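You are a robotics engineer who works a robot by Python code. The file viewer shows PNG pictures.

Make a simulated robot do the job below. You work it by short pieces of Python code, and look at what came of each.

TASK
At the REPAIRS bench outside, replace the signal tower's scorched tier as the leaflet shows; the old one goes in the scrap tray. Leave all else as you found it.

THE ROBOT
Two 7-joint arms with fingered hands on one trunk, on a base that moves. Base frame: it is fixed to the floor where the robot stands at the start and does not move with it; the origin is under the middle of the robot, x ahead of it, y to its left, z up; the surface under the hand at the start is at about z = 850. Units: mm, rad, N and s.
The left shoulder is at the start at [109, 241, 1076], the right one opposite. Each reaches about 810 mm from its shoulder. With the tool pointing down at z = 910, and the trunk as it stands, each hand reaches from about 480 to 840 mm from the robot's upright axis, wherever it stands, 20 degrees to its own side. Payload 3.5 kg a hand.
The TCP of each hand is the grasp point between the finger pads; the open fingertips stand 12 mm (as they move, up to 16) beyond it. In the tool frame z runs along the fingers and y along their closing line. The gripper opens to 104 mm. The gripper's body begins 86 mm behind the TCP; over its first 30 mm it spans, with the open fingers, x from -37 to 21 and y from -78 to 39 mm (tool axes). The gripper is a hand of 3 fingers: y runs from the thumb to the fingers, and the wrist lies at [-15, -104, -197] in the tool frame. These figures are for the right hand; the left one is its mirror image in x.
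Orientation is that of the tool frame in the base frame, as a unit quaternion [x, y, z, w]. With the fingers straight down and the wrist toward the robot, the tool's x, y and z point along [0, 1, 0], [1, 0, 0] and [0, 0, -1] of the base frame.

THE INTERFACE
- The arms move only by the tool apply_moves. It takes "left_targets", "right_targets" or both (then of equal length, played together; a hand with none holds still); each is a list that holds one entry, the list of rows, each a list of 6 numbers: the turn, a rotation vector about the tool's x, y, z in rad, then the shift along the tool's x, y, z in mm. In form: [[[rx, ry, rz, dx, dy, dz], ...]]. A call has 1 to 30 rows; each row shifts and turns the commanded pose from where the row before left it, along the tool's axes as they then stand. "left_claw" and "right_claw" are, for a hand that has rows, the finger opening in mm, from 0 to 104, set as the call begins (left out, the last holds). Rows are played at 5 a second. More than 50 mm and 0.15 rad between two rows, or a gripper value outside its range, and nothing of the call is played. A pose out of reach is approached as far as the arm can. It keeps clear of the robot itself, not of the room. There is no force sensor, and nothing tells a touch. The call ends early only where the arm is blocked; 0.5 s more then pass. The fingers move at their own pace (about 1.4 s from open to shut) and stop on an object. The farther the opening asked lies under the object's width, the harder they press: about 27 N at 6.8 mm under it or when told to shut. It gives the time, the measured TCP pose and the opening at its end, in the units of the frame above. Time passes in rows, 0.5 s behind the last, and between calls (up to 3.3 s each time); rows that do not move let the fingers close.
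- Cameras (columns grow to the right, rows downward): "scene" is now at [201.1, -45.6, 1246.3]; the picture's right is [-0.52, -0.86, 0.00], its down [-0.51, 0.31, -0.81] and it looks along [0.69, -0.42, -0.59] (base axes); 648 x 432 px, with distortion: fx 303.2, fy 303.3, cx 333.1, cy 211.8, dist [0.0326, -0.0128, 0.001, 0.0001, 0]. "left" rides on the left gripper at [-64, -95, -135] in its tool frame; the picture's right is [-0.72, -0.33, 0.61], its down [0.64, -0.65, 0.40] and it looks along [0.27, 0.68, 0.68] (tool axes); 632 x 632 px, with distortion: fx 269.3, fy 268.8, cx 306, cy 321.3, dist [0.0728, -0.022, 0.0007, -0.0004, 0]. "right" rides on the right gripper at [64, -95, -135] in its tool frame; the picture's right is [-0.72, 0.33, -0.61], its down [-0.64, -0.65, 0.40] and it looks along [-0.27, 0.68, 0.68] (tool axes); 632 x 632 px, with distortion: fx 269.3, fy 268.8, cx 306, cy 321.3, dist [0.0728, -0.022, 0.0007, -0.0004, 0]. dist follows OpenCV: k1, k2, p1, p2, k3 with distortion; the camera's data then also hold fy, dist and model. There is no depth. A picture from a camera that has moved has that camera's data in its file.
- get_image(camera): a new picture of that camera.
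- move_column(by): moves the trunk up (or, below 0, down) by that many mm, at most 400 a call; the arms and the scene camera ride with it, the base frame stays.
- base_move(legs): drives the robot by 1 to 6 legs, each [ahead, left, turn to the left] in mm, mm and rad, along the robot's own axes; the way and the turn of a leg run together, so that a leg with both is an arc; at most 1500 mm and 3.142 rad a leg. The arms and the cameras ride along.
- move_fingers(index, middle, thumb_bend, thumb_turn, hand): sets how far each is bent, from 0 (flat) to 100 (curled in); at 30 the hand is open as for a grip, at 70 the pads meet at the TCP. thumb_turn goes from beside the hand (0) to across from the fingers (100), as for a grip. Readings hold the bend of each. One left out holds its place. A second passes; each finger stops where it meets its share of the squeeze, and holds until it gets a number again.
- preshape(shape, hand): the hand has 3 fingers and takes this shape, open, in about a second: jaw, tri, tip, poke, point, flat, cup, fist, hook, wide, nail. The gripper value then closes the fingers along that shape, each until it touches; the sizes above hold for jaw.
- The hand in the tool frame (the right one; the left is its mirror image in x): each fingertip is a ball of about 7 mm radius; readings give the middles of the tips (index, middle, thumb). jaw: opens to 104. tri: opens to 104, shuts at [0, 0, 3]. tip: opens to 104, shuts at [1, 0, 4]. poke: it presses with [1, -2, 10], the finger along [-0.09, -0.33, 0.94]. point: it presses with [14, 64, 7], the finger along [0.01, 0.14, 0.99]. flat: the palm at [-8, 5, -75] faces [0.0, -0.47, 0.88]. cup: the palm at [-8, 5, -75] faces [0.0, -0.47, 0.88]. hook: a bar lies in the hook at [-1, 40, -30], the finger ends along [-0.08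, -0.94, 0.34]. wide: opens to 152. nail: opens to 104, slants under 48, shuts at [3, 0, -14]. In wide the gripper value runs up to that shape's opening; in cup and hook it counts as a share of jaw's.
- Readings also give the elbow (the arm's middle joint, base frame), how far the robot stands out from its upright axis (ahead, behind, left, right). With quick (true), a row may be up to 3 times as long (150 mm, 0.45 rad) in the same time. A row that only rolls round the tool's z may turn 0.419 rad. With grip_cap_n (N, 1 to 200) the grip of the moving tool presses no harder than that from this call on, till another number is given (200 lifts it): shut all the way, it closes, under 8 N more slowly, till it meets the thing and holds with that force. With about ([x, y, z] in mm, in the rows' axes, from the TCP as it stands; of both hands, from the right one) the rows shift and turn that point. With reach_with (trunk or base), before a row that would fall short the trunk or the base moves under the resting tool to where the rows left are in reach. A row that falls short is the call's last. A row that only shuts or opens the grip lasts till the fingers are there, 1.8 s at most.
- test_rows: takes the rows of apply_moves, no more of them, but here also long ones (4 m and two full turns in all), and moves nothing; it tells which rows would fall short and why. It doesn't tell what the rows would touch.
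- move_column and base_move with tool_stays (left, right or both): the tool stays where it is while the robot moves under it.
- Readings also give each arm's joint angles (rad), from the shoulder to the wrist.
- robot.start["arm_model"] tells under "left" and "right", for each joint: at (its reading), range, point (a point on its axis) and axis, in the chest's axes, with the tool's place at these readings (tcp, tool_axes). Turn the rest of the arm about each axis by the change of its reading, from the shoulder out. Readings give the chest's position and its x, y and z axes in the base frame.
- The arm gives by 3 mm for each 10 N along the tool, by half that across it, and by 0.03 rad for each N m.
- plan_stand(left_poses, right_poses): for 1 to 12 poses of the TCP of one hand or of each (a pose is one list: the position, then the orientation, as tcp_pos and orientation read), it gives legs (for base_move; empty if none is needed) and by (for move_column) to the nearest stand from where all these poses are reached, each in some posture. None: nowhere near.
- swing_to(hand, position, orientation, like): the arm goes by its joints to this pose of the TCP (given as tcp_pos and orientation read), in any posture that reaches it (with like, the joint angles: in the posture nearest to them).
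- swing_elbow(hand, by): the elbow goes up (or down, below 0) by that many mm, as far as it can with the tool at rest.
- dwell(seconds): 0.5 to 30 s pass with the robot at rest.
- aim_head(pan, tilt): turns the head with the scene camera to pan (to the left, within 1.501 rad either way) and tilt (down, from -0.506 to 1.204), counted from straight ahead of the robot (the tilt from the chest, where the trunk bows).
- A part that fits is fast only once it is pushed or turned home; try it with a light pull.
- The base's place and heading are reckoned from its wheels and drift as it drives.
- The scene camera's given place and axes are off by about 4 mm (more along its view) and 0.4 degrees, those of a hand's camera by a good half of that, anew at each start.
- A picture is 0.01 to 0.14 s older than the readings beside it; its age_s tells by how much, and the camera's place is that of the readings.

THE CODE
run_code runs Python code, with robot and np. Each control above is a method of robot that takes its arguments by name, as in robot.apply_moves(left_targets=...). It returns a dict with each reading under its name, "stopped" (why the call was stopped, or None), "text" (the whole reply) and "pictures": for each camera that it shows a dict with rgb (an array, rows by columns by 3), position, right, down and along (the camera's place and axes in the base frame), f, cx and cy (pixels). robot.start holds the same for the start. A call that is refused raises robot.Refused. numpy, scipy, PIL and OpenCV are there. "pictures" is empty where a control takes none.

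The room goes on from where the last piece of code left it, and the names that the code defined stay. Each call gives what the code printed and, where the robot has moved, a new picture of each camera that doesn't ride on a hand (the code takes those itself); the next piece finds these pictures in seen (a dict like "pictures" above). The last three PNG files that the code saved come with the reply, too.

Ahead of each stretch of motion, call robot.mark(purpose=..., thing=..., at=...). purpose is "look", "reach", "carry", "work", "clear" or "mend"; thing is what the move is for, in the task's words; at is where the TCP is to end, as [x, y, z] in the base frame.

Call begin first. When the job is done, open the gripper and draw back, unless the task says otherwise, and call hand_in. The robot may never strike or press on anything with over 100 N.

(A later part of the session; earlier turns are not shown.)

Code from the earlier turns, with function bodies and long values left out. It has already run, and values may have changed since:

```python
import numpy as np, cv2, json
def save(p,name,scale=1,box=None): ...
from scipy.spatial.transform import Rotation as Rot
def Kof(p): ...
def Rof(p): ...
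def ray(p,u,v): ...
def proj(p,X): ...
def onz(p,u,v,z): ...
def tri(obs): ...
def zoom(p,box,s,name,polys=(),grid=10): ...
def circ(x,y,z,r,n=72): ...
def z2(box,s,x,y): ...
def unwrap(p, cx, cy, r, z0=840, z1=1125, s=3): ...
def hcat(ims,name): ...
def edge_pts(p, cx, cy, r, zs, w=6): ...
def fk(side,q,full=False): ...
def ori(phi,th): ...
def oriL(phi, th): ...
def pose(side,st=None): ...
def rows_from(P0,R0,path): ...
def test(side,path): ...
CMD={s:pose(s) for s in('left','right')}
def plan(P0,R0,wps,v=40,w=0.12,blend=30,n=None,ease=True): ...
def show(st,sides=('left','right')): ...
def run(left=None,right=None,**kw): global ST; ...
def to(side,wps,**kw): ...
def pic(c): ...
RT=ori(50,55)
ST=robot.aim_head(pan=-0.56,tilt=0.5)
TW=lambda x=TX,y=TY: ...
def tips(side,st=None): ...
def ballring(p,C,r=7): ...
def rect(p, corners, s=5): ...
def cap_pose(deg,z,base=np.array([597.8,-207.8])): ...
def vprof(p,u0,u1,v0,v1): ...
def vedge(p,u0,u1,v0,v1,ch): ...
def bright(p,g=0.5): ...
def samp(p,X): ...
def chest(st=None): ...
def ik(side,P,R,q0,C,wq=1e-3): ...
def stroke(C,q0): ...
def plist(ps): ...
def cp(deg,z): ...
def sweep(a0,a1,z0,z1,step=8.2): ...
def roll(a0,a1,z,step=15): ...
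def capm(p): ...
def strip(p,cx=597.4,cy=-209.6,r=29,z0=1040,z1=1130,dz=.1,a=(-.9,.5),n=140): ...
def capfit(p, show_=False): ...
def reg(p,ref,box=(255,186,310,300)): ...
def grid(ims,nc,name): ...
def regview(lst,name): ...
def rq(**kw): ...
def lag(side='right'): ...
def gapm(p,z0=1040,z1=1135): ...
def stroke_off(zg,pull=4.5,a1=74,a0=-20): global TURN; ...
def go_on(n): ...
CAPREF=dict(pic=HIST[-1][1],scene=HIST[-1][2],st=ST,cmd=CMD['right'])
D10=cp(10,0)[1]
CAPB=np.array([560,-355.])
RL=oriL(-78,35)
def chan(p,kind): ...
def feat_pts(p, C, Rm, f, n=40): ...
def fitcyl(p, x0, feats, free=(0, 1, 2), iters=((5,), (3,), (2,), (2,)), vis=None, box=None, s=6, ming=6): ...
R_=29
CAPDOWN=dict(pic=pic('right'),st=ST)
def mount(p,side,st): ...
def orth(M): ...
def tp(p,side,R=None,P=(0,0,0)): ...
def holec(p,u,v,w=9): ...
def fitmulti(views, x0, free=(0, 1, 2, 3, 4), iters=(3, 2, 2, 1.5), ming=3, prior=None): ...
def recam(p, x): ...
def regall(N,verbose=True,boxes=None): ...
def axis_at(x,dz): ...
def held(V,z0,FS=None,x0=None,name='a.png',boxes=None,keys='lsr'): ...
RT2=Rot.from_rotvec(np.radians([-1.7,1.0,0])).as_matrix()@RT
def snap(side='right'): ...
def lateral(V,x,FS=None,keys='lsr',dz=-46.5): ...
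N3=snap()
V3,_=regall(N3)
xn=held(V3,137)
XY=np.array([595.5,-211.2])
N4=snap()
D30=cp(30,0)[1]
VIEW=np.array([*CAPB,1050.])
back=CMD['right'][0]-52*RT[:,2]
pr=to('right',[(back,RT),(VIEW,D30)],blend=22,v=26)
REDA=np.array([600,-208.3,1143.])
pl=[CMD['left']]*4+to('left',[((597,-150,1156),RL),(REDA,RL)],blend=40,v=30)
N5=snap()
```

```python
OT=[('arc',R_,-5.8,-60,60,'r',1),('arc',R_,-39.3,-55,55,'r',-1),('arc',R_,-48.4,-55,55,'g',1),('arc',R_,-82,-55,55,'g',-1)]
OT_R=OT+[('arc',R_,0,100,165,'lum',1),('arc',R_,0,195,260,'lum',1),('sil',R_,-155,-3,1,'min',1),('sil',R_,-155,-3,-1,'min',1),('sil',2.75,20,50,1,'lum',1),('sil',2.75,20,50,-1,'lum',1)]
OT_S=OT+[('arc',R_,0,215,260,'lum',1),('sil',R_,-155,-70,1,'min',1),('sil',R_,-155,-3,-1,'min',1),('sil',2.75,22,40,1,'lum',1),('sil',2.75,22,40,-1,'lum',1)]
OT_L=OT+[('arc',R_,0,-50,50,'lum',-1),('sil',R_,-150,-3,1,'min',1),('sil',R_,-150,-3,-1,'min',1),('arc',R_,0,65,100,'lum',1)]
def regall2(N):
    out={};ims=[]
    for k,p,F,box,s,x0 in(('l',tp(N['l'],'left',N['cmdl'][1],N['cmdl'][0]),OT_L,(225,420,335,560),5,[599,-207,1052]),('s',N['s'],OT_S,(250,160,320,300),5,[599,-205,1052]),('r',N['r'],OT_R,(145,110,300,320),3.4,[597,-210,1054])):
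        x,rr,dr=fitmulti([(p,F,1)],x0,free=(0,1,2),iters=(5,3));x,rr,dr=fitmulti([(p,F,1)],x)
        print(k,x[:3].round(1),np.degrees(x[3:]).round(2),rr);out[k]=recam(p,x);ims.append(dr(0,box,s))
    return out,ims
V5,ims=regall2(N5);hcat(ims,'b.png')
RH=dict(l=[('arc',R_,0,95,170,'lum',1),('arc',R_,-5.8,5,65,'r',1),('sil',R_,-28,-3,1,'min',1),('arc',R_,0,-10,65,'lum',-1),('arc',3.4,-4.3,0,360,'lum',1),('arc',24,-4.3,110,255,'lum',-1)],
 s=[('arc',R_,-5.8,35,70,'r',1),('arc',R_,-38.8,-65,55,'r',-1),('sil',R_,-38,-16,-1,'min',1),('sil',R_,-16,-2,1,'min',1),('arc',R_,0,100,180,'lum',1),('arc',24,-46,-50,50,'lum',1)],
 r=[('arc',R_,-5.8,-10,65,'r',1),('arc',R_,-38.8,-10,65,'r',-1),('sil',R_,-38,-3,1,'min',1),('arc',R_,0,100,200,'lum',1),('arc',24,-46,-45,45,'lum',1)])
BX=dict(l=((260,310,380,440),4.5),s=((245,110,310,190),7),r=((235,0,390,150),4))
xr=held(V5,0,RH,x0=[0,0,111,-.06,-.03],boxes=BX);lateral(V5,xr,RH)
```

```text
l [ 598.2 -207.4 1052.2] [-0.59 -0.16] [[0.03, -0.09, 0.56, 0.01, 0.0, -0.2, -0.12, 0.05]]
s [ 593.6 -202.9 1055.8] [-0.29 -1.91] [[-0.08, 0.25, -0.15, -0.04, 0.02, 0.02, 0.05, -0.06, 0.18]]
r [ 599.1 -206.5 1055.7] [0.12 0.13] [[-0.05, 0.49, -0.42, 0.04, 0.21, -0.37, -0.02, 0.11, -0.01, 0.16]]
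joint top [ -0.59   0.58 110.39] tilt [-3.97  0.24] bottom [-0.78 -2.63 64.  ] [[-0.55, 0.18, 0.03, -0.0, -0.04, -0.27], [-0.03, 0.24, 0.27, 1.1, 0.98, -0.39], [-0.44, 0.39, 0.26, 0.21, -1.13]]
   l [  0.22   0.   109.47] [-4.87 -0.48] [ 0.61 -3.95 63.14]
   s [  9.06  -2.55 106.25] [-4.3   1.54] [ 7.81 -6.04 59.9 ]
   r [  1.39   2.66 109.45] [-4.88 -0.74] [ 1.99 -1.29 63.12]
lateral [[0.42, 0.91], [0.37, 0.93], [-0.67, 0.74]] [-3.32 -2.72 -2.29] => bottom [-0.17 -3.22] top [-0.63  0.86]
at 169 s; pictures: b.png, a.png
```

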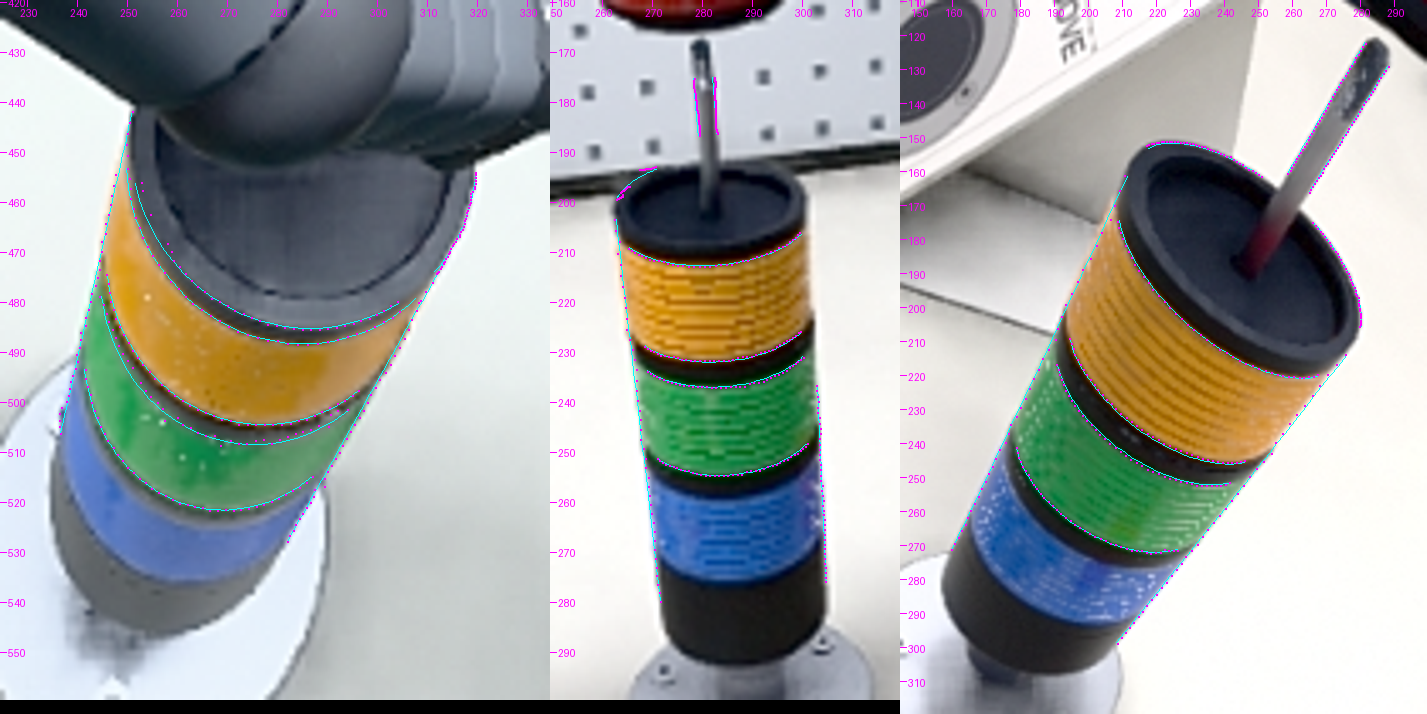

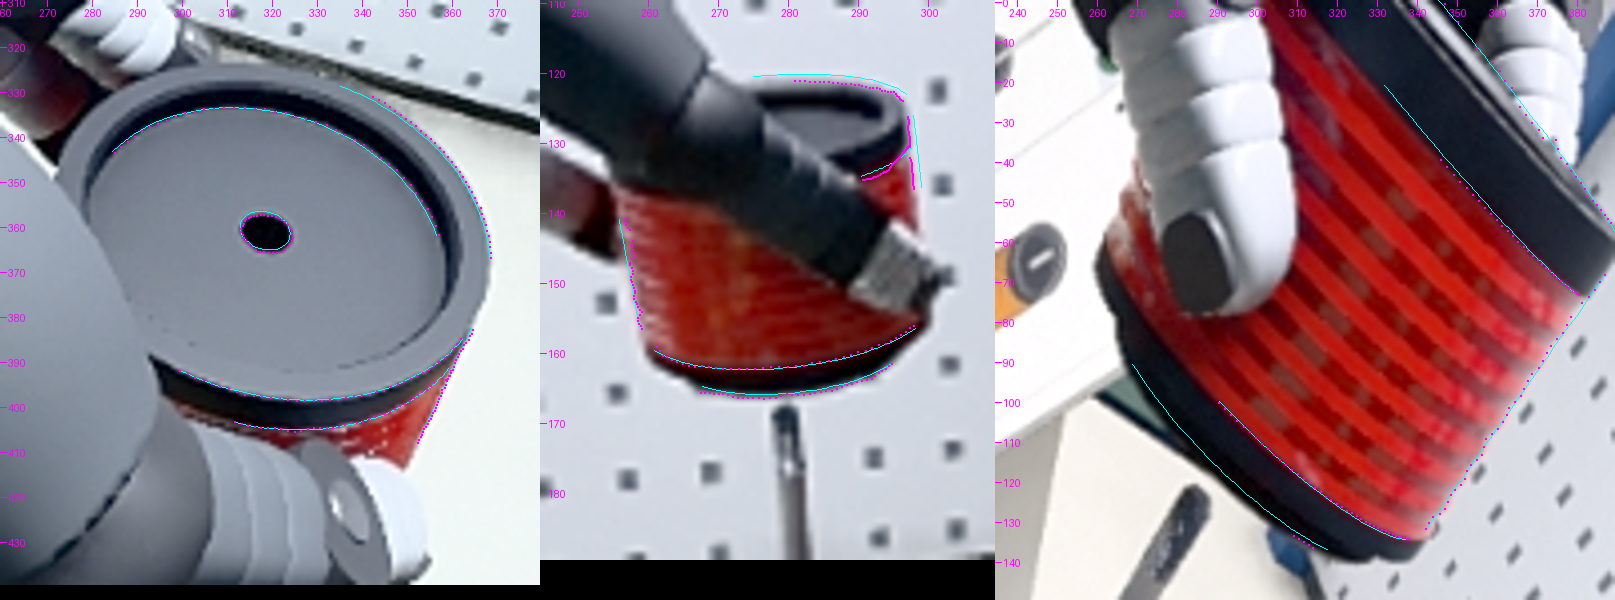

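```python
RL2=Rot.from_rotvec(np.radians([4.8,0.6,0])).as_matrix()@RL
P1=REDA+[0.5,1.1,-5]
robot.mark(purpose="carry",thing="red tier",at=P1.tolist())
run(left=to('left',[(P1,RL2)],n=3))
N6=snap();V6,ims=regall2(N6)
RH['r']=[('arc',R_,-5.8,0,65,'r',1),('arc',R_,-38.8,-60,65,'r',-1),('sil',R_,-38,-3,1,'min',1),('arc',R_,0,100,150,'lum',1),('arc',24.3,-47,-45,45,'lum',1),('sil',R_,-41,-34,-1,'min',1)]
xr=held(V6,0,RH,x0=[0,0,105,0,0],boxes=BX);lateral(V6,xr,RH)
```

```text
left tcp [ 599.5 -208.6 1139.2] err [-1.  -1.4  1.2] rot err [ 0.17  0.08 -0.08] w 44.0 tips [[-5.7, 27.7, 3.8], [10.7, 29.7, 4.1], [0.2, -35.5, 3.5]] q [2.213, -0.079, -1.471, 1.239, 1.138, -1.042, 2.039] elbow [386.1, 191.3, 1190.5]
t 169.6 stopped None chest [89.9, 0.3, 1081.2]
l [ 598.3 -206.3 1052.7] [-0.4  -0.38] [[-0.03, -0.09, 0.55, -0.06, 0.02, -0.12, -0.15, 0.02]]
s [ 593.5 -203.  1055.8] [-0.27 -1.93] [[-0.09, 0.26, -0.16, -0.02, 0.06, 0.02, -0.01, -0.06, 0.43]]
r [ 599.1 -206.5 1055.7] [0.14 0.09] [[-0.05, 0.52, -0.41, 0.04, 0.25, -0.36, -0.08, 0.08, -0.01, 0.19]]
joint top [ -0.04  -0.24 105.92] tilt [0.38 0.66] bottom [-0.58  0.07 59.43] [[-0.0, 0.13, -0.03, -0.03, 0.06, 0.41], [-0.09, 0.33, 0.52, 1.16, 1.0, -0.4], [-0.19, 0.33, 0.03, -0.17, 0.2, 1.3]]
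   l [  1.26  -1.13 103.99] [-0.31  0.3 ] [ 1.02 -1.39 57.49]
   s [ 10.63  -3.74 101.43] [-0.11  2.28] [ 8.78 -3.83 54.97]
   r [  1.29   1.02 105.38] [-0.08  0.01] [ 1.28  0.96 58.88]
lateral [[0.35, 0.94], [0.37, 0.93], [-0.67, 0.74]] [-0.94 -0.3  -0.15] => bottom [-0.35 -0.53] top [ 0.06 -0.1 ]
at 170 s; pictures: scene, a.png
```

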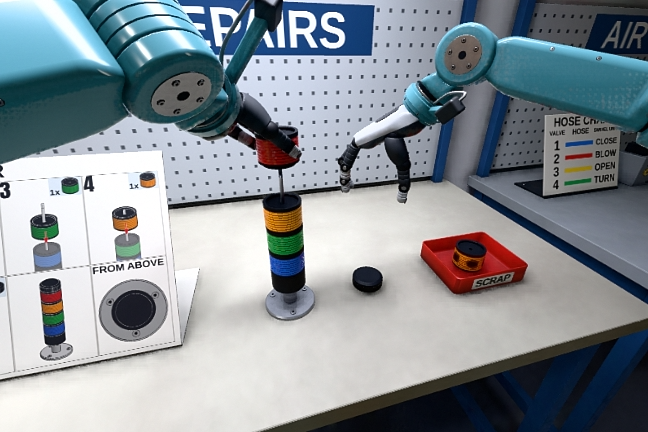

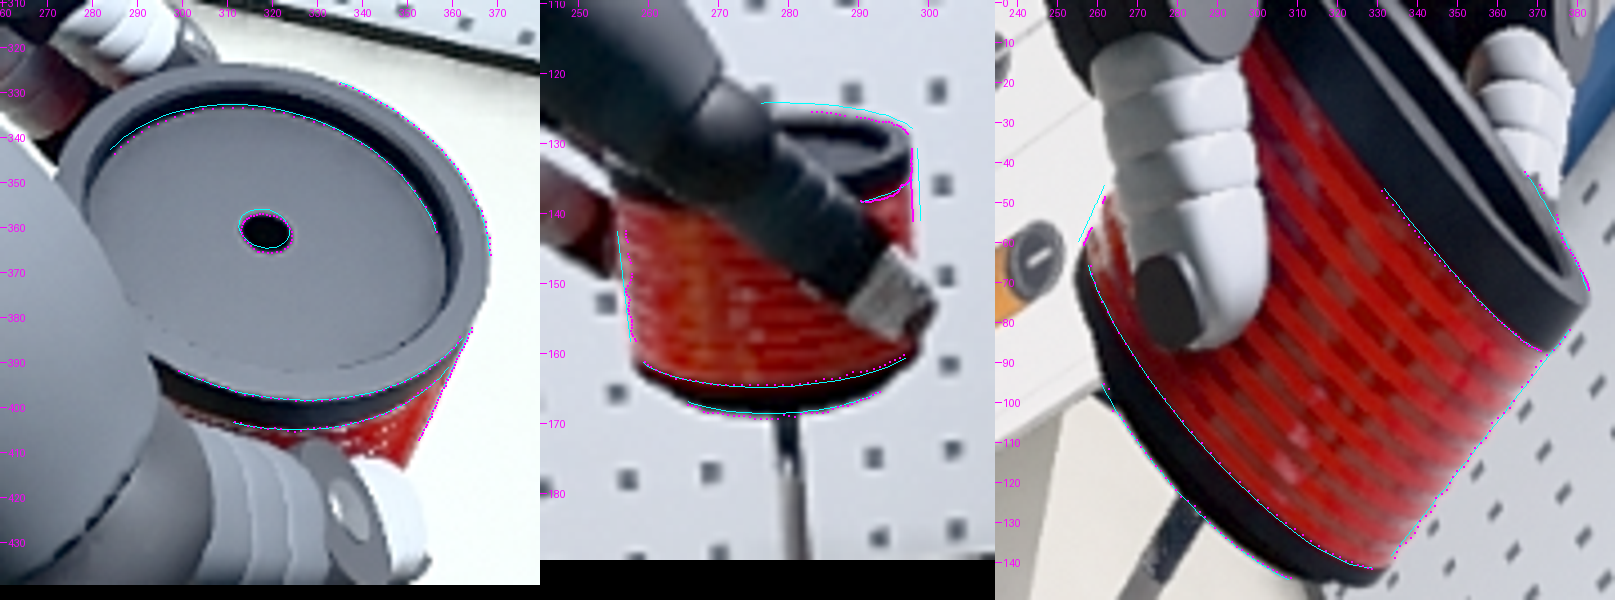

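```python
XL=P1[:2]+[0.3,0.5]
robot.mark(purpose="carry",thing="red tier",at=[*XL,1072.5])
run(left=[(np.array([*XL,z]),RL2) for z in(1136,1133,1130,1127)])
assert lag('left')[0][2]<3.2
run(left=[(np.array([*XL,z]),RL2) for z in(1122,1114,1105,1096,1089,1084)])
assert lag('left')[0][2]<3.5
run(left=[(np.array([*XL,z]),RL2) for z in(1080.5,1077.5,1075,1072.5)])
N7=snap()
hcat([zoom(N7['r'],(170,60,350,280),4,None),zoom(bright(N7['s'],.7),(245,145,325,290),6,None)],'a.png')
```

```text
left tcp [ 600.1 -208.5 1127.6] err [-0.7 -1.8  0.6] rot err [ 0.1   0.   -0.05] w 44.0 tips [[-5.7, 27.7, 3.8], [10.7, 29.7, 4.1], [-0.9, -34.6, 3.1]] q [2.194, -0.07, -1.484, 1.265, 1.11, -1.035, 2.063] elbow [386.0, 189.7, 1187.3]
t 170.6 stopped None chest [89.9, 0.5, 1081.2]
left tcp [ 601.  -207.8 1084.9] err [ 0.2 -1.1  0.9] rot err [ 0.18 -0.06 -0.01] w 44.0 tips [[-5.7, 27.7, 3.8], [10.7, 29.7, 4.1], [-0.9, -34.6, 3.1]] q [2.126, -0.049, -1.545, 1.351, 1.009, -1.0, 2.164] elbow [395.1, 197.6, 1167.8]
t 172.2 stopped None chest [88.1, -0.2, 1082.8]
left tcp [ 600.  -207.3 1075.8] err [-0.8 -0.6  3.3] rot err [ 0.09 -0.18 -0.05] w 44.2 tips [[-5.7, 27.7, 3.8], [10.7, 29.7, 4.1], [-0.9, -34.6, 3.1]] q [2.108, -0.047, -1.553, 1.365, 0.981, -0.997, 2.185] elbow [393.0, 197.4, 1163.4]
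t 173.1 stopped None chest [88.0, -0.0, 1082.9]
at 173 s; pictures: scene, a.png
```

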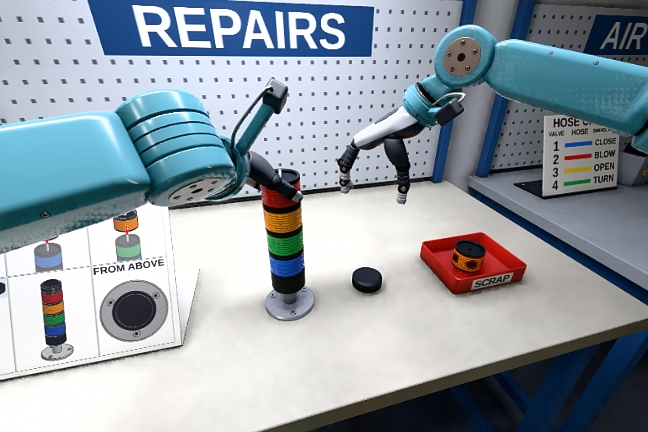

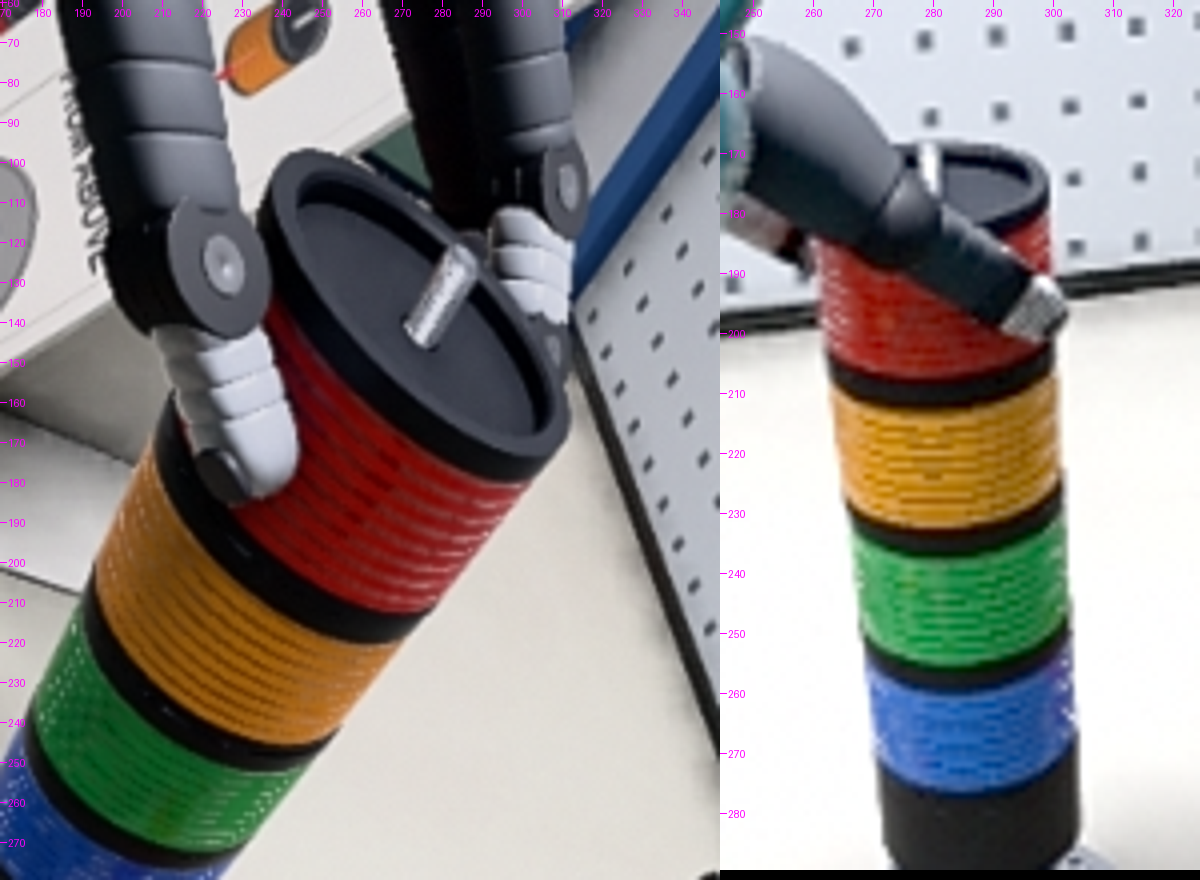

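```python
robot.mark(purpose="clear",thing="red tier",at=[585,-10,1125])
run(left=[(np.array([*XL,1074.5]),RL2)]*3,left_claw=80)
assert ST['left_width']>66
PARK2=np.array([585,-10,1125.])
pl=to('left',[(CMD['left'][0]-58*RL2[:,2],RL2),(PARK2,RL)],blend=25,v=28)
pr=to('right',[((*CAPB,888),D30)],n=len(pl))
robot.mark(purpose="reach",thing="signal tower's cap",at=[*CAPB,888])
run(left=pl,right=pr)
R20=pic('right')
FC2=[('arc',29,0,130,255,'lum',1),('arc',29,0,-60,5,'b',-1),('arc',29,-16,-60,5,'lum',1)]
x,rr,im=fitcyl(tp(R20,'right',P=CMD['right'][0]),[*CAPB,870],FC2,(0,1,2),iters=((4,),(3,),(2,),(2,)),box=(215,330,340,450),s=6,ming=3);print(x.round(2),rr)
x2,rr,im2=fitcyl(tp(CAPDOWN['open'],'right',D10,[*CAPB,864.5]),[*CAPB,870],FC2,(0,1,2),iters=((4,),(3,),(2,),(2,)),box=(235,315,360,435),s=6,ming=3);print(x2.round(2),rr)
hcat([im,im2],'a.png')
```

```text
left tcp [ 600.1 -207.2 1074. ] err [-0.7 -0.5 -0.5] rot err [0.24 0.09 0.1 ] w 71.4 tips [[-6.1, 41.0, 3.7], [10.7, 41.0, 4.5], [-0.3, -45.6, 3.0]] q [2.107, -0.045, -1.552, 1.365, 0.983, -0.998, 2.183] elbow [395.4, 198.3, 1163.8]
t 174.2 stopped None chest [88.3, -0.0, 1082.7]
left tcp [ 585.2  -10.9 1126. ] err [ 0.2 -0.9  1. ] rot err [-0.09  0.22  0.05] w 81.0 tips [[-6.5, 46.8, 3.5], [11.1, 47.3, 4.2], [-0.6, -47.6, 2.8]] q [2.157, 0.613, -1.468, 1.892, 1.145, -0.956, 2.075] elbow [356.4, 389.5, 1165.4]
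right tcp [ 560.1 -354.   889.7] err [0.1 1.  1.7] rot err [0.06 0.1  0.1 ] w 78.7 tips [[5.7, 46.5, 3.9], [-11.3, 47.5, 3.9], [-0.4, -47.5, 2.5]] q [-0.688, 1.918, 0.82, 1.782, 1.798, -0.742, -0.089] elbow [221.1, -517.0, 1133.5]
t 176.6 stopped None chest [90.4, -0.1, 1081.1]
[ 554.83 -357.61  876.71    0.      0.      1.  ] [(40, -0.08), (39, -0.08), (30, 0.11)]
[ 551.43 -356.16  879.25    0.      0.      1.  ] [(19, -0.07), (30, 0.08), (38, 0.01)]
at 177 s; pictures: scene, a.png
```

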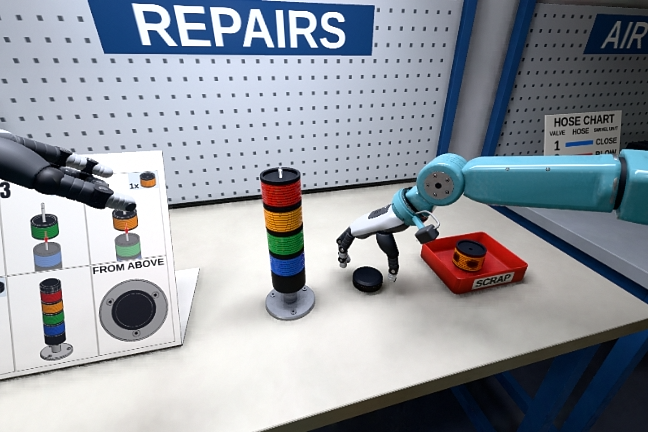

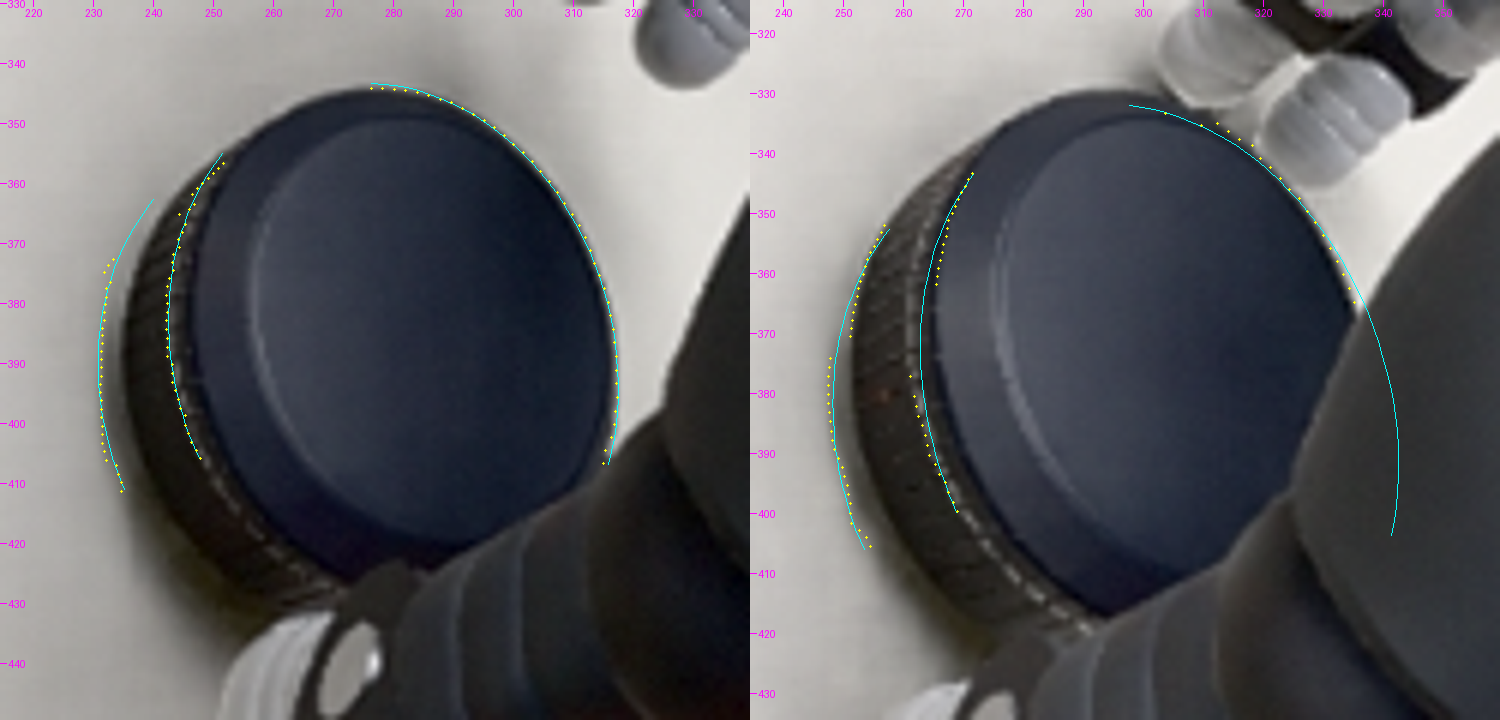

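```python
FC3=[('arc',29,0,130,275,'lum',1),('arc',29,-16,-75,5,'lum',1),('sil',29,-14,-2,-1,'lum',1)]
FC4=[('arc',29,0,170,195,'lum',1),('arc',29,0,235,275,'lum',1),('arc',29,-16,-75,5,'lum',1),('sil',29,-14,-2,-1,'lum',1)]
x,rr,im=fitcyl(tp(R20,'right',P=CMD['right'][0]),[562,-355,869],FC3,(0,1,2),iters=((3,),(2,),(2,),(2,)),box=(215,330,340,450),s=6,ming=12);print(x.round(2),rr)
x2,rr,im2=fitcyl(tp(CAPDOWN['open'],'right',D10,[*CAPB,864.5]),[560.5,-355.5,870],FC4,(0,1,2),iters=((3,),(2,),(2,),(2,)),box=(235,315,360,435),s=6,ming=12);print(x2.round(2),rr)
hcat([im,im2],'a.png')
```

```text
[ 560.86 -357.65  870.6     0.      0.      1.  ] [(40, 0.05), (39, 0.15), (40, -0.17)]
[ 560.56 -356.23  870.85    0.      0.      1.  ] [(40, -0.02), (38, 0.11), (40, 0.11), (40, -0.17)]
at 177 s; pictures: a.png
```

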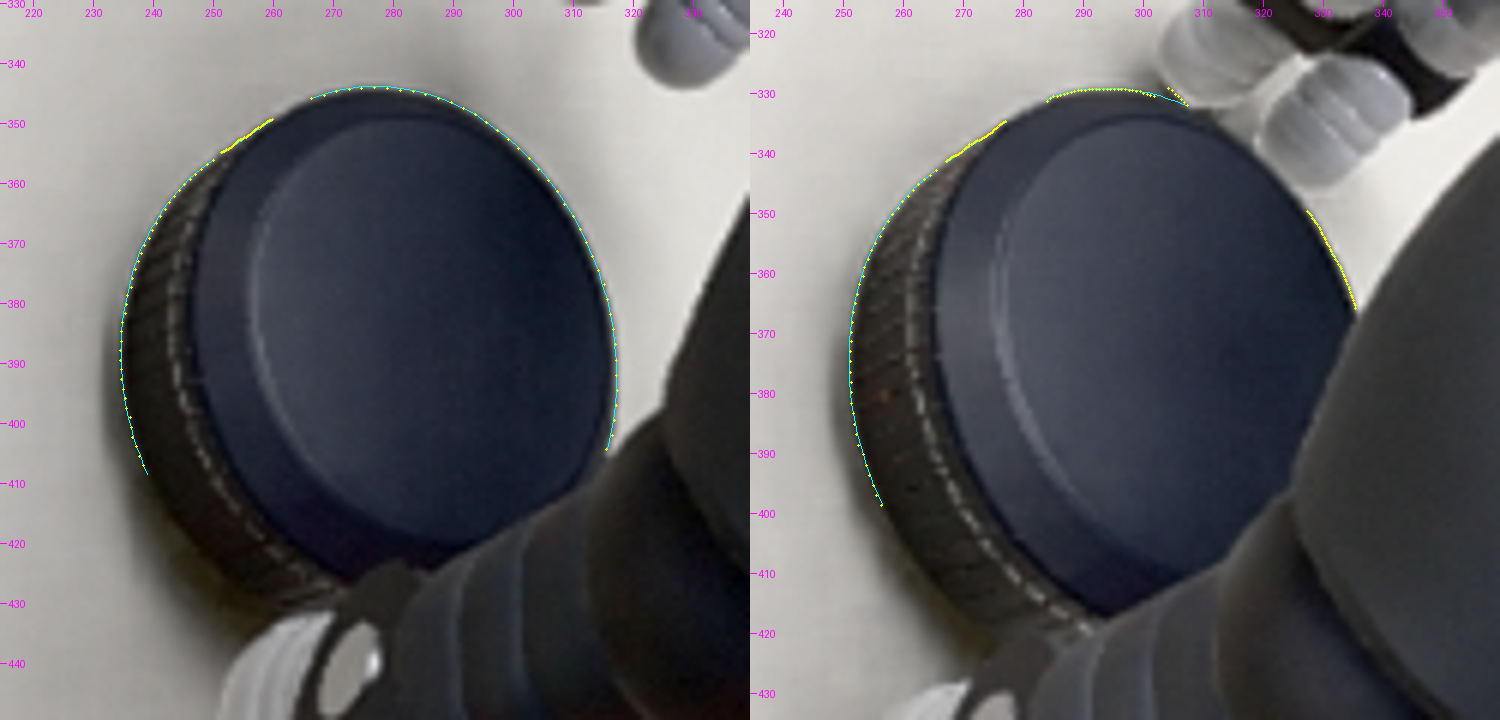

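```python
CG=np.array([560.2,-356.3,863.8])
robot.mark(purpose="reach",thing="signal tower's cap",at=CG.tolist())
run(right=[(np.array([*CG[:2],z]),D30) for z in(880,872,866.5,863.8)])
run(right=[(CG,D30)],right_claw=0)
assert 40<ST['right_width']<52
HOV=cp(70,1132)
pr=to('right',[(CG+[0,0,110],D30),((570,-325,1140),cp(48,0)[1]),((594,-222,1152),cp(66,0)[1]),HOV],blend=55,v=34)
print(np.array([p for p,_ in pr]).round());t=test('right',pr);print(t)
assert 'every row' in t
robot.mark(purpose="carry",thing="signal tower's cap",at=HOV[0].tolist())
run(right=pr)
N8=snap()
hcat([zoom(bright(N8['l'],.7),(400,310,632,540),3.5,None),zoom(bright(N8['s'],.7),(245,115,325,230),7,None)],'a.png');zoom(bright(N8['r'],.7),(120,300,360,500),4.5,'b.png')
```

```text
right tcp [ 559.7 -355.6  864.8] err [-0.5  0.7  1. ] rot err [0.21 0.14 0.1 ] w 78.7 tips [[5.7, 46.5, 3.9], [-11.3, 47.5, 3.9], [-0.4, -47.5, 2.5]] q [-0.738, 1.922, 0.796, 1.775, 1.784, -0.675, -0.101] elbow [221.7, -516.7, 1128.1]
t 177.7 stopped None chest [90.4, -0.2, 1081.1]
right tcp [ 559.7 -355.6  865.3] err [-0.5  0.7  1.5] rot err [0.21 0.14 0.1 ] w 47.1 tips [[6.0, 34.2, 3.9], [-11.1, 33.4, 3.8], [0.1, -31.3, 3.0]] q [-0.737, 1.922, 0.796, 1.775, 1.782, -0.677, -0.099] elbow [221.7, -516.7, 1128.1]
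t 179.6 stopped None chest [90.3, -0.2, 1081.1]
[[ 560. -356.  877.]
 [ 560. -356.  904.]
 [ 560. -356.  936.]
 [ 561. -354.  968.]
 [ 562. -351. 1001.]
 [ 564. -345. 1035.]
 [ 566. -339. 1067.]
 [ 568. -332. 1100.]
 [ 571. -318. 1125.]
 [ 576. -297. 1141.]
 [ 583. -269. 1147.]
 [ 592. -229. 1148.]
 [ 596. -215. 1143.]
 [ 597. -208. 1132.]]
every row is in reach
right fingertips at the last pose, as now bent (base frame): [[603.0, -173.0, 1127.0], [619.0, -180.0, 1127.0], [587.0, -236.0, 1128.0]]
right tcp [ 596.4 -208.1 1132.4] err [-1.  -0.3  0.4] rot err [-0.09  0.13 -0.04] w 44.6 tips [[6.4, 33.0, 3.2], [-10.4, 31.9, 4.3], [0.1, -31.3, 3.0]] q [-0.702, 2.545, 1.309, 1.004, 2.407, -1.463, -0.757] elbow [329.7, -387.9, 1225.3]
t 182.9 stopped None chest [90.2, -0.1, 1081.5]
at 183 s; pictures: scene, a.png, b.png
```

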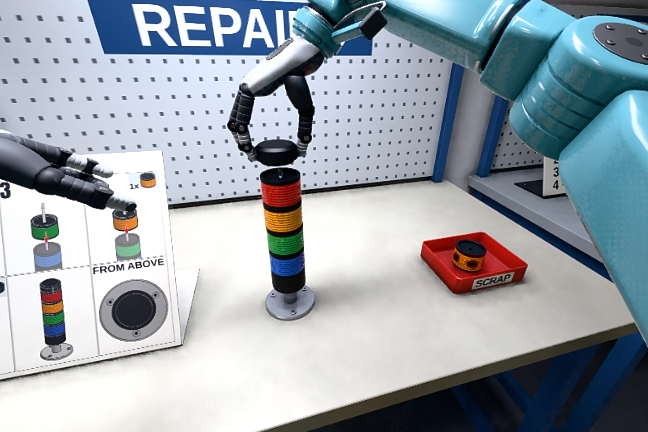

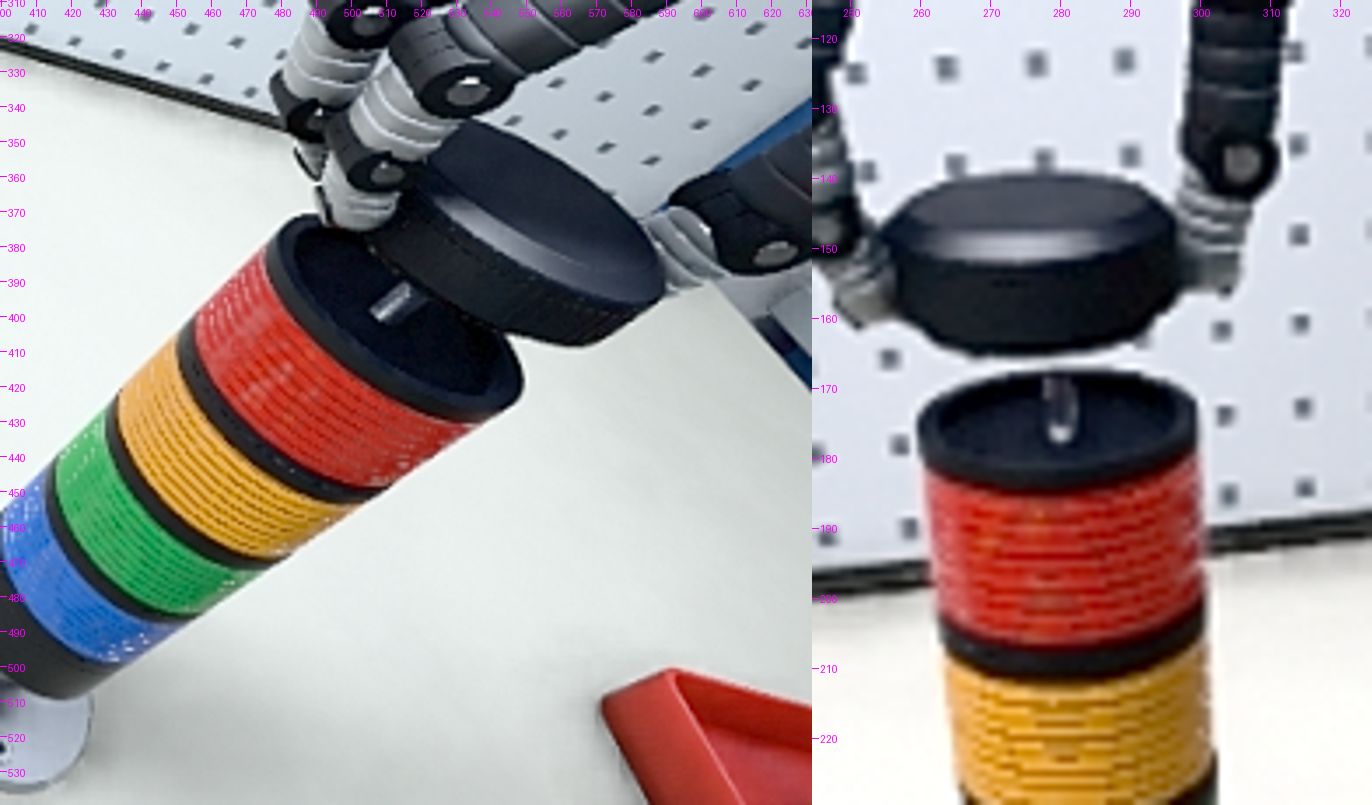

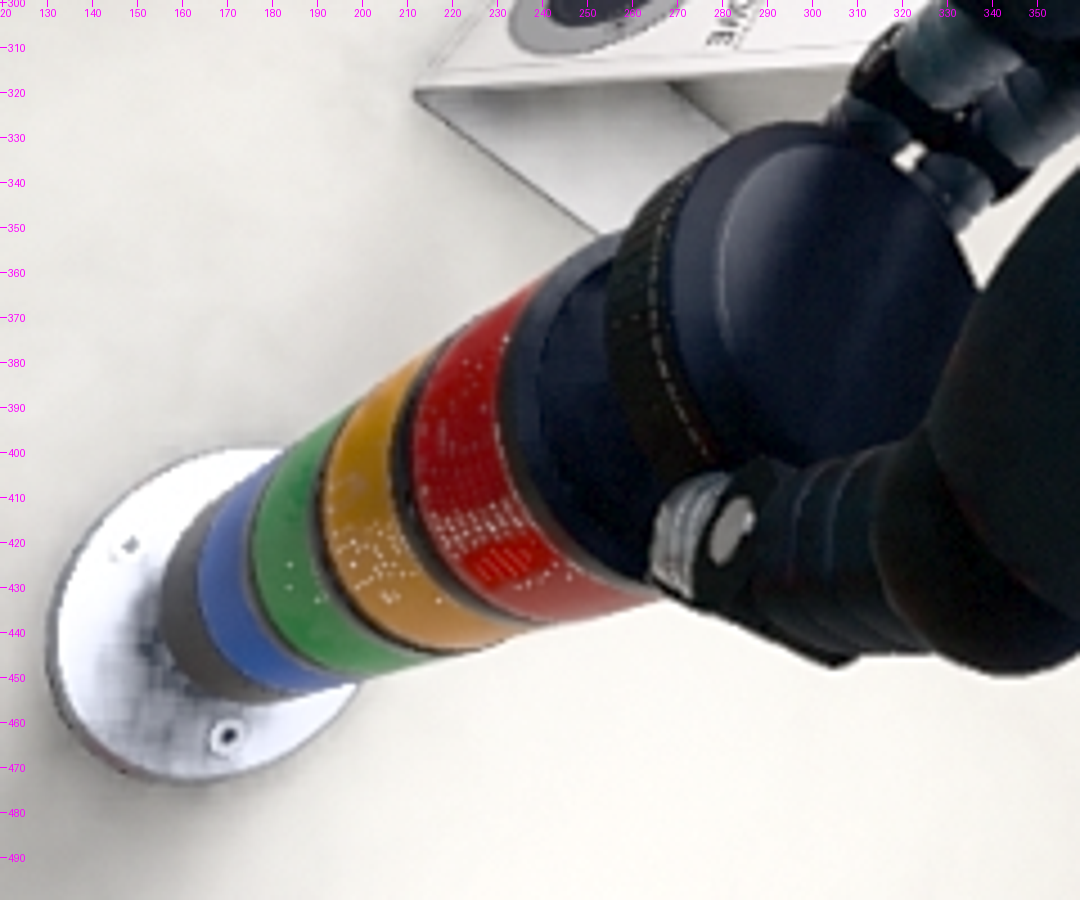

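```python
RTW=[('arc',R_,-5.8,-55,55,'r',1),('arc',R_,-39.3,-55,55,'r',-1),('arc',R_,-48.4,-55,55,'r',1),('arc',R_,-81.9,-55,55,'r',-1),('arc',R_,-91,-50,50,'g',1),('arc',R_,-124.5,-50,50,'g',-1)]
RF=dict(l=RTW+[('sil',R_,-195,-3,1,'min',1),('sil',R_,-195,-3,-1,'min',1)],s=RTW+[('sil',R_,-195,-3,1,'min',1),('sil',R_,-195,-3,-1,'min',1)],r=RTW+[('sil',R_,-150,-25,1,'min',1),('sil',R_,-150,-3,-1,'min',1)])
def regall3(N,keys='lsr'):
    out={};ims=[]
    for k in keys:
        p,box,s,x0={'l':lambda:(N['l'],(390,350,570,520),3.6,[600,-208,1094]),'s':lambda:(N['s'],(250,160,320,300),4.5,[599,-205,1094]),'r':lambda:(tp(N['r'],'right',N['cmd'][1],N['cmd'][0]),(150,330,300,470),4.4,[596.5,-210,1097])}[k]()
        x,rr,dr=fitmulti([(p,RF[k],1)],x0,free=(0,1,2),iters=(4,3));x,rr,dr=fitmulti([(p,RF[k],1)],x)
        print(k,x[:3].round(1),np.degrees(x[3:]).round(2),rr);out[k]=recam(p,x);ims.append(dr(0,box,s))
    return out,ims
V8,ims=regall3(N8);hcat(ims,'b.png')
CH=dict(l=[('arc',29,-16,35,80,'lum',1),('sil',29,-15,-7,1,'lum',1),('arc',24,5,130,245,'lum',1),('arc',28.7,0,-20,60,'b',-1)],
 s=[('arc',24,5,130,230,'lum',1),('arc',28.7,0,-50,50,'b',-1),('arc',24.3,-20,-55,55,'lum',1),('arc',29,-16,55,75,'lum',1),('arc',29,-16,-75,-55,'lum',1),('arc',29,0,100,120,'lum',1),('arc',29,0,240,260,'lum',1)],
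 r=[('arc',29,0,168,188,'lum',1),('arc',29,0,240,275,'lum',1),('arc',29,-16,-78,-55,'lum',1),('sil',29,-14,-2,-1,'lum',1),('arc',28.7,0,-65,10,'b',-1)])
BC=dict(l=((490,330,610,420),5),s=((245,130,310,190),7.5),r=((240,315,350,420),4.4))
xc=held(V8,0,CH,x0=[0,2,40,0,0],boxes=BC);lateral(V8,xc,CH,dz=-20)
Nref=dict(r=CAPREF['pic'],s=CAPREF['scene'],cmd=CAPREF['cmd'])
Vr,_=regall3(Nref,'sr');xcr=held(Vr,0,CH,x0=[0,0,25,0,0],boxes=BC,keys='sr',name='c.png');lateral(Vr,xcr,CH,keys='sr',dz=-20)
```

```text
l [ 599.1 -207.3 1095.7] [-0.79 -0.19] [[-0.0, 0.66, -0.39, 0.07, -0.22, 0.1, -0.01, -0.04]]
s [ 599.9 -205.3 1094.5] [ 0.24 -0.05] [[-0.01, 0.43, -0.34, 0.1, -0.25, 0.08, 0.0, 0.02]]
r [ 599.2 -207.7 1097.9] [-0.29  0.06] [[-0.17, 0.14, -0.15, 0.07, 0.58, -0.2, -0.17, -0.04]]
joint top [ 0.63  1.56 41.54] tilt [1.07 1.68] bottom [-0.73  2.43 -4.93] [[0.3, 0.07, 1.32, 0.02], [-0.03, 0.27, -0.19, 0.63, 0.2, -0.31, -0.66], [0.23, 0.09, 0.15, -0.31, -0.1]]
   l [ 3.08 -4.38 37.9 ] [1.98 2.16] [ 1.33 -2.78 -8.54]
   s [-3.62  3.88 43.12] [0.92 2.29] [-5.48  4.63 -3.34]
   r [ 1.68  2.84 39.61] [1.67 1.18] [ 0.72  4.2  -6.86]
lateral [[0.9, 0.44], [0.37, 0.93], [-0.58, 0.81]] [0.48 2.28 2.05] => bottom [-0.43  2.39] top [0.22 2.04]
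s [ 600.1 -205.9 1094.3] [ 0.46 -0.21] [[-0.14, 0.29, -0.15, 0.17, -0.26, -0.01, -0.09, -0.03]]
r [ 597.1 -208.2 1099.1] [-0.33 -0.14] [[-0.05, -0.1, 0.19, -0.01, 0.55, -0.21, -0.1, -0.06]]
joint top [ 0.76 -0.96 24.8 ] tilt [0.79 0.88] bottom [  0.05  -0.32 -21.69] [[-0.05, 0.02, -0.64, 0.35, 0.2, 0.19, -0.76], [0.08, 0.11, -0.02, -0.13, 0.07]]
   s [ 1.19 -0.46 24.87] [1.26 0.36] [  0.9    0.56 -21.62]
   r [ 2.85  1.83 20.8 ] [ 2.58 -0.01] [  2.86   3.92 -25.65]
lateral [[0.37, 0.93], [-0.65, 0.76]] [0.38 0.24] => bottom [0.08 0.38] top [ 0.48 -0.18]
at 183 s; pictures: b.png, a.png, c.png
```

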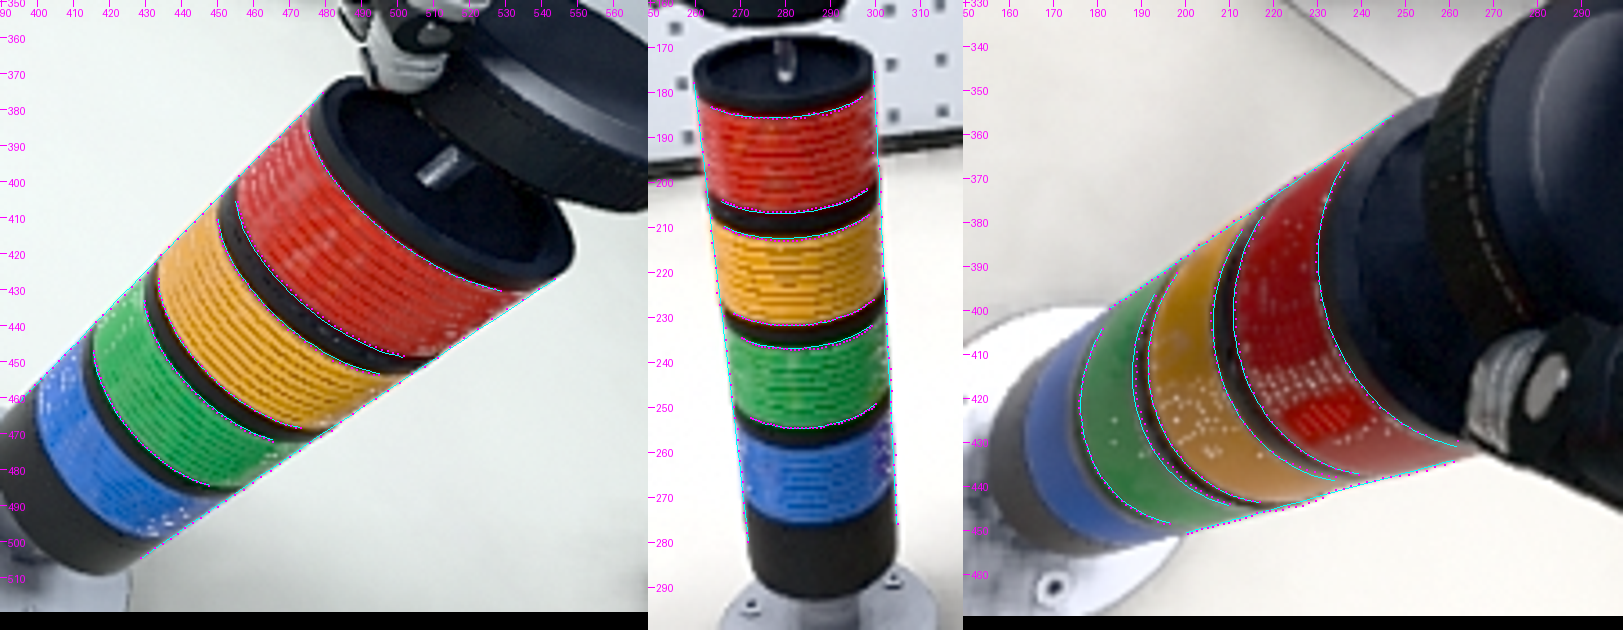

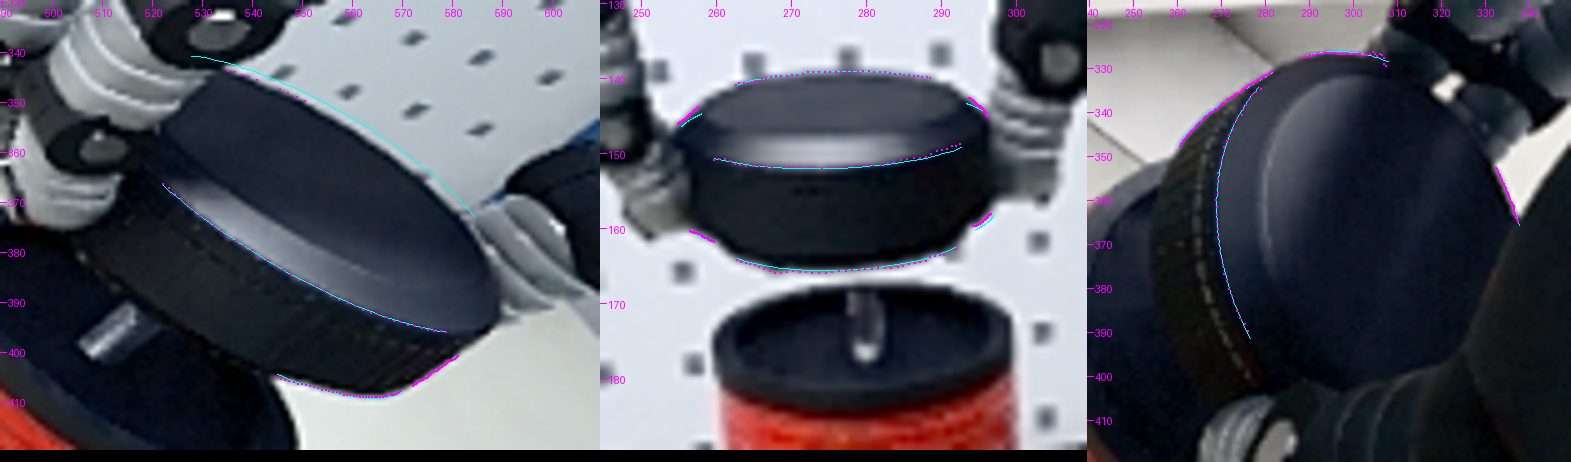

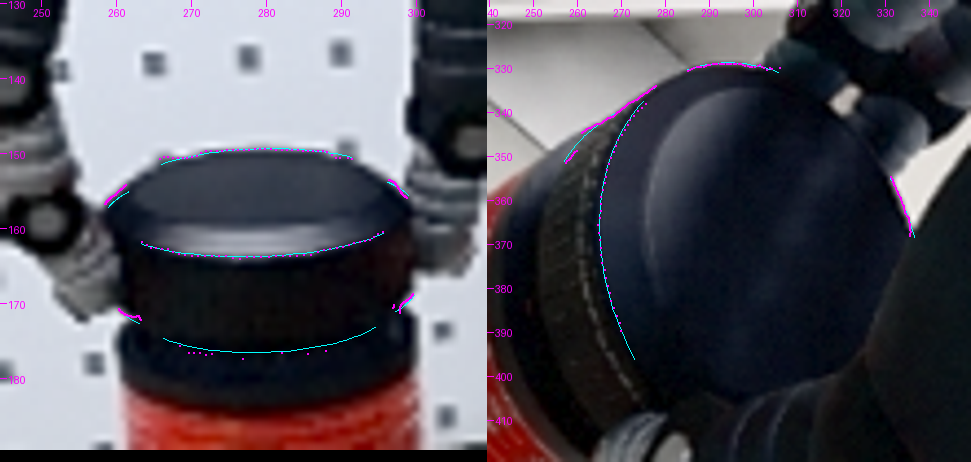

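```python
RC=Rot.from_rotvec(np.radians([-1.1,-1.4,0])).as_matrix()@cp(67,0)[1]
P1=np.array([597.4,-209.8,1125.5])
print(test('right',[(P1,RC)]))
robot.mark(purpose="carry",thing="signal tower's cap",at=P1.tolist())
run(right=to('right',[(P1,RC)],n=2))
N9=snap();V9,ims=regall3(N9)
CH['l'][2]=('arc',24,4.3,130,245,'lum',1)
xc=held(V9,0,CH,x0=[0,0,35,0,0],boxes=BC);lateral(V9,xc,CH,dz=-20)
```

```text
every row is in reach
right fingertips at the last pose, as now bent (base frame): [[606.0, -176.0, 1122.0], [621.0, -184.0, 1122.0], [586.0, -237.0, 1124.0]]
right tcp [ 596.8 -208.4 1126.3] err [-0.6  1.4  0.8] rot err [0.01 0.1  0.15] w 44.8 tips [[6.4, 33.0, 3.2], [-10.4, 31.9, 4.3], [0.1, -31.3, 3.0]] q [-0.681, 2.503, 1.286, 1.101, 2.367, -1.388, -0.698] elbow [324.8, -395.2, 1223.0]
t 183.7 stopped None chest [90.2, -0.3, 1081.5]
l [ 599.2 -207.4 1095.6] [-0.77 -0.18] [[0.02, 0.65, -0.44, 0.02, -0.19, 0.13, -0.03, -0.05]]
s [ 600.  -205.2 1094.4] [ 0.26 -0.04] [[-0.03, 0.43, -0.32, 0.11, -0.26, 0.04, 0.02, 0.02]]
r [ 599.4 -207.4 1098.1] [-0.49  0.16] [[-0.16, 0.21, -0.11, 0.06, 0.4, -0.1, -0.22, -0.06]]
joint top [ 0.6  -0.48 34.31] tilt [0.55 0.28] bottom [  0.37  -0.03 -12.19] [[0.26, -0.12, 0.71, -0.13], [-0.07, 0.26, 0.09, 0.5, 0.14, -0.53, -0.54], [0.06, 0.13, 0.23, -0.2, -0.05]]
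   l [ 2.68 -6.12 31.16] [0.62 0.08] [  2.62  -5.62 -15.34]
   s [ 1.25 -0.45 34.45] [0.18 0.58] [  0.78  -0.31 -12.05]
   r [ 0.83 -0.2  33.94] [ 0.22 -0.02] [  0.85  -0.02 -12.56]
lateral [[0.9, 0.44], [0.37, 0.93], [-0.53, 0.85]] [-0.21  0.02 -0.55] => bottom [ 0.17 -0.33] top [ 0.16 -0.36]
at 184 s; pictures: scene, a.png
```

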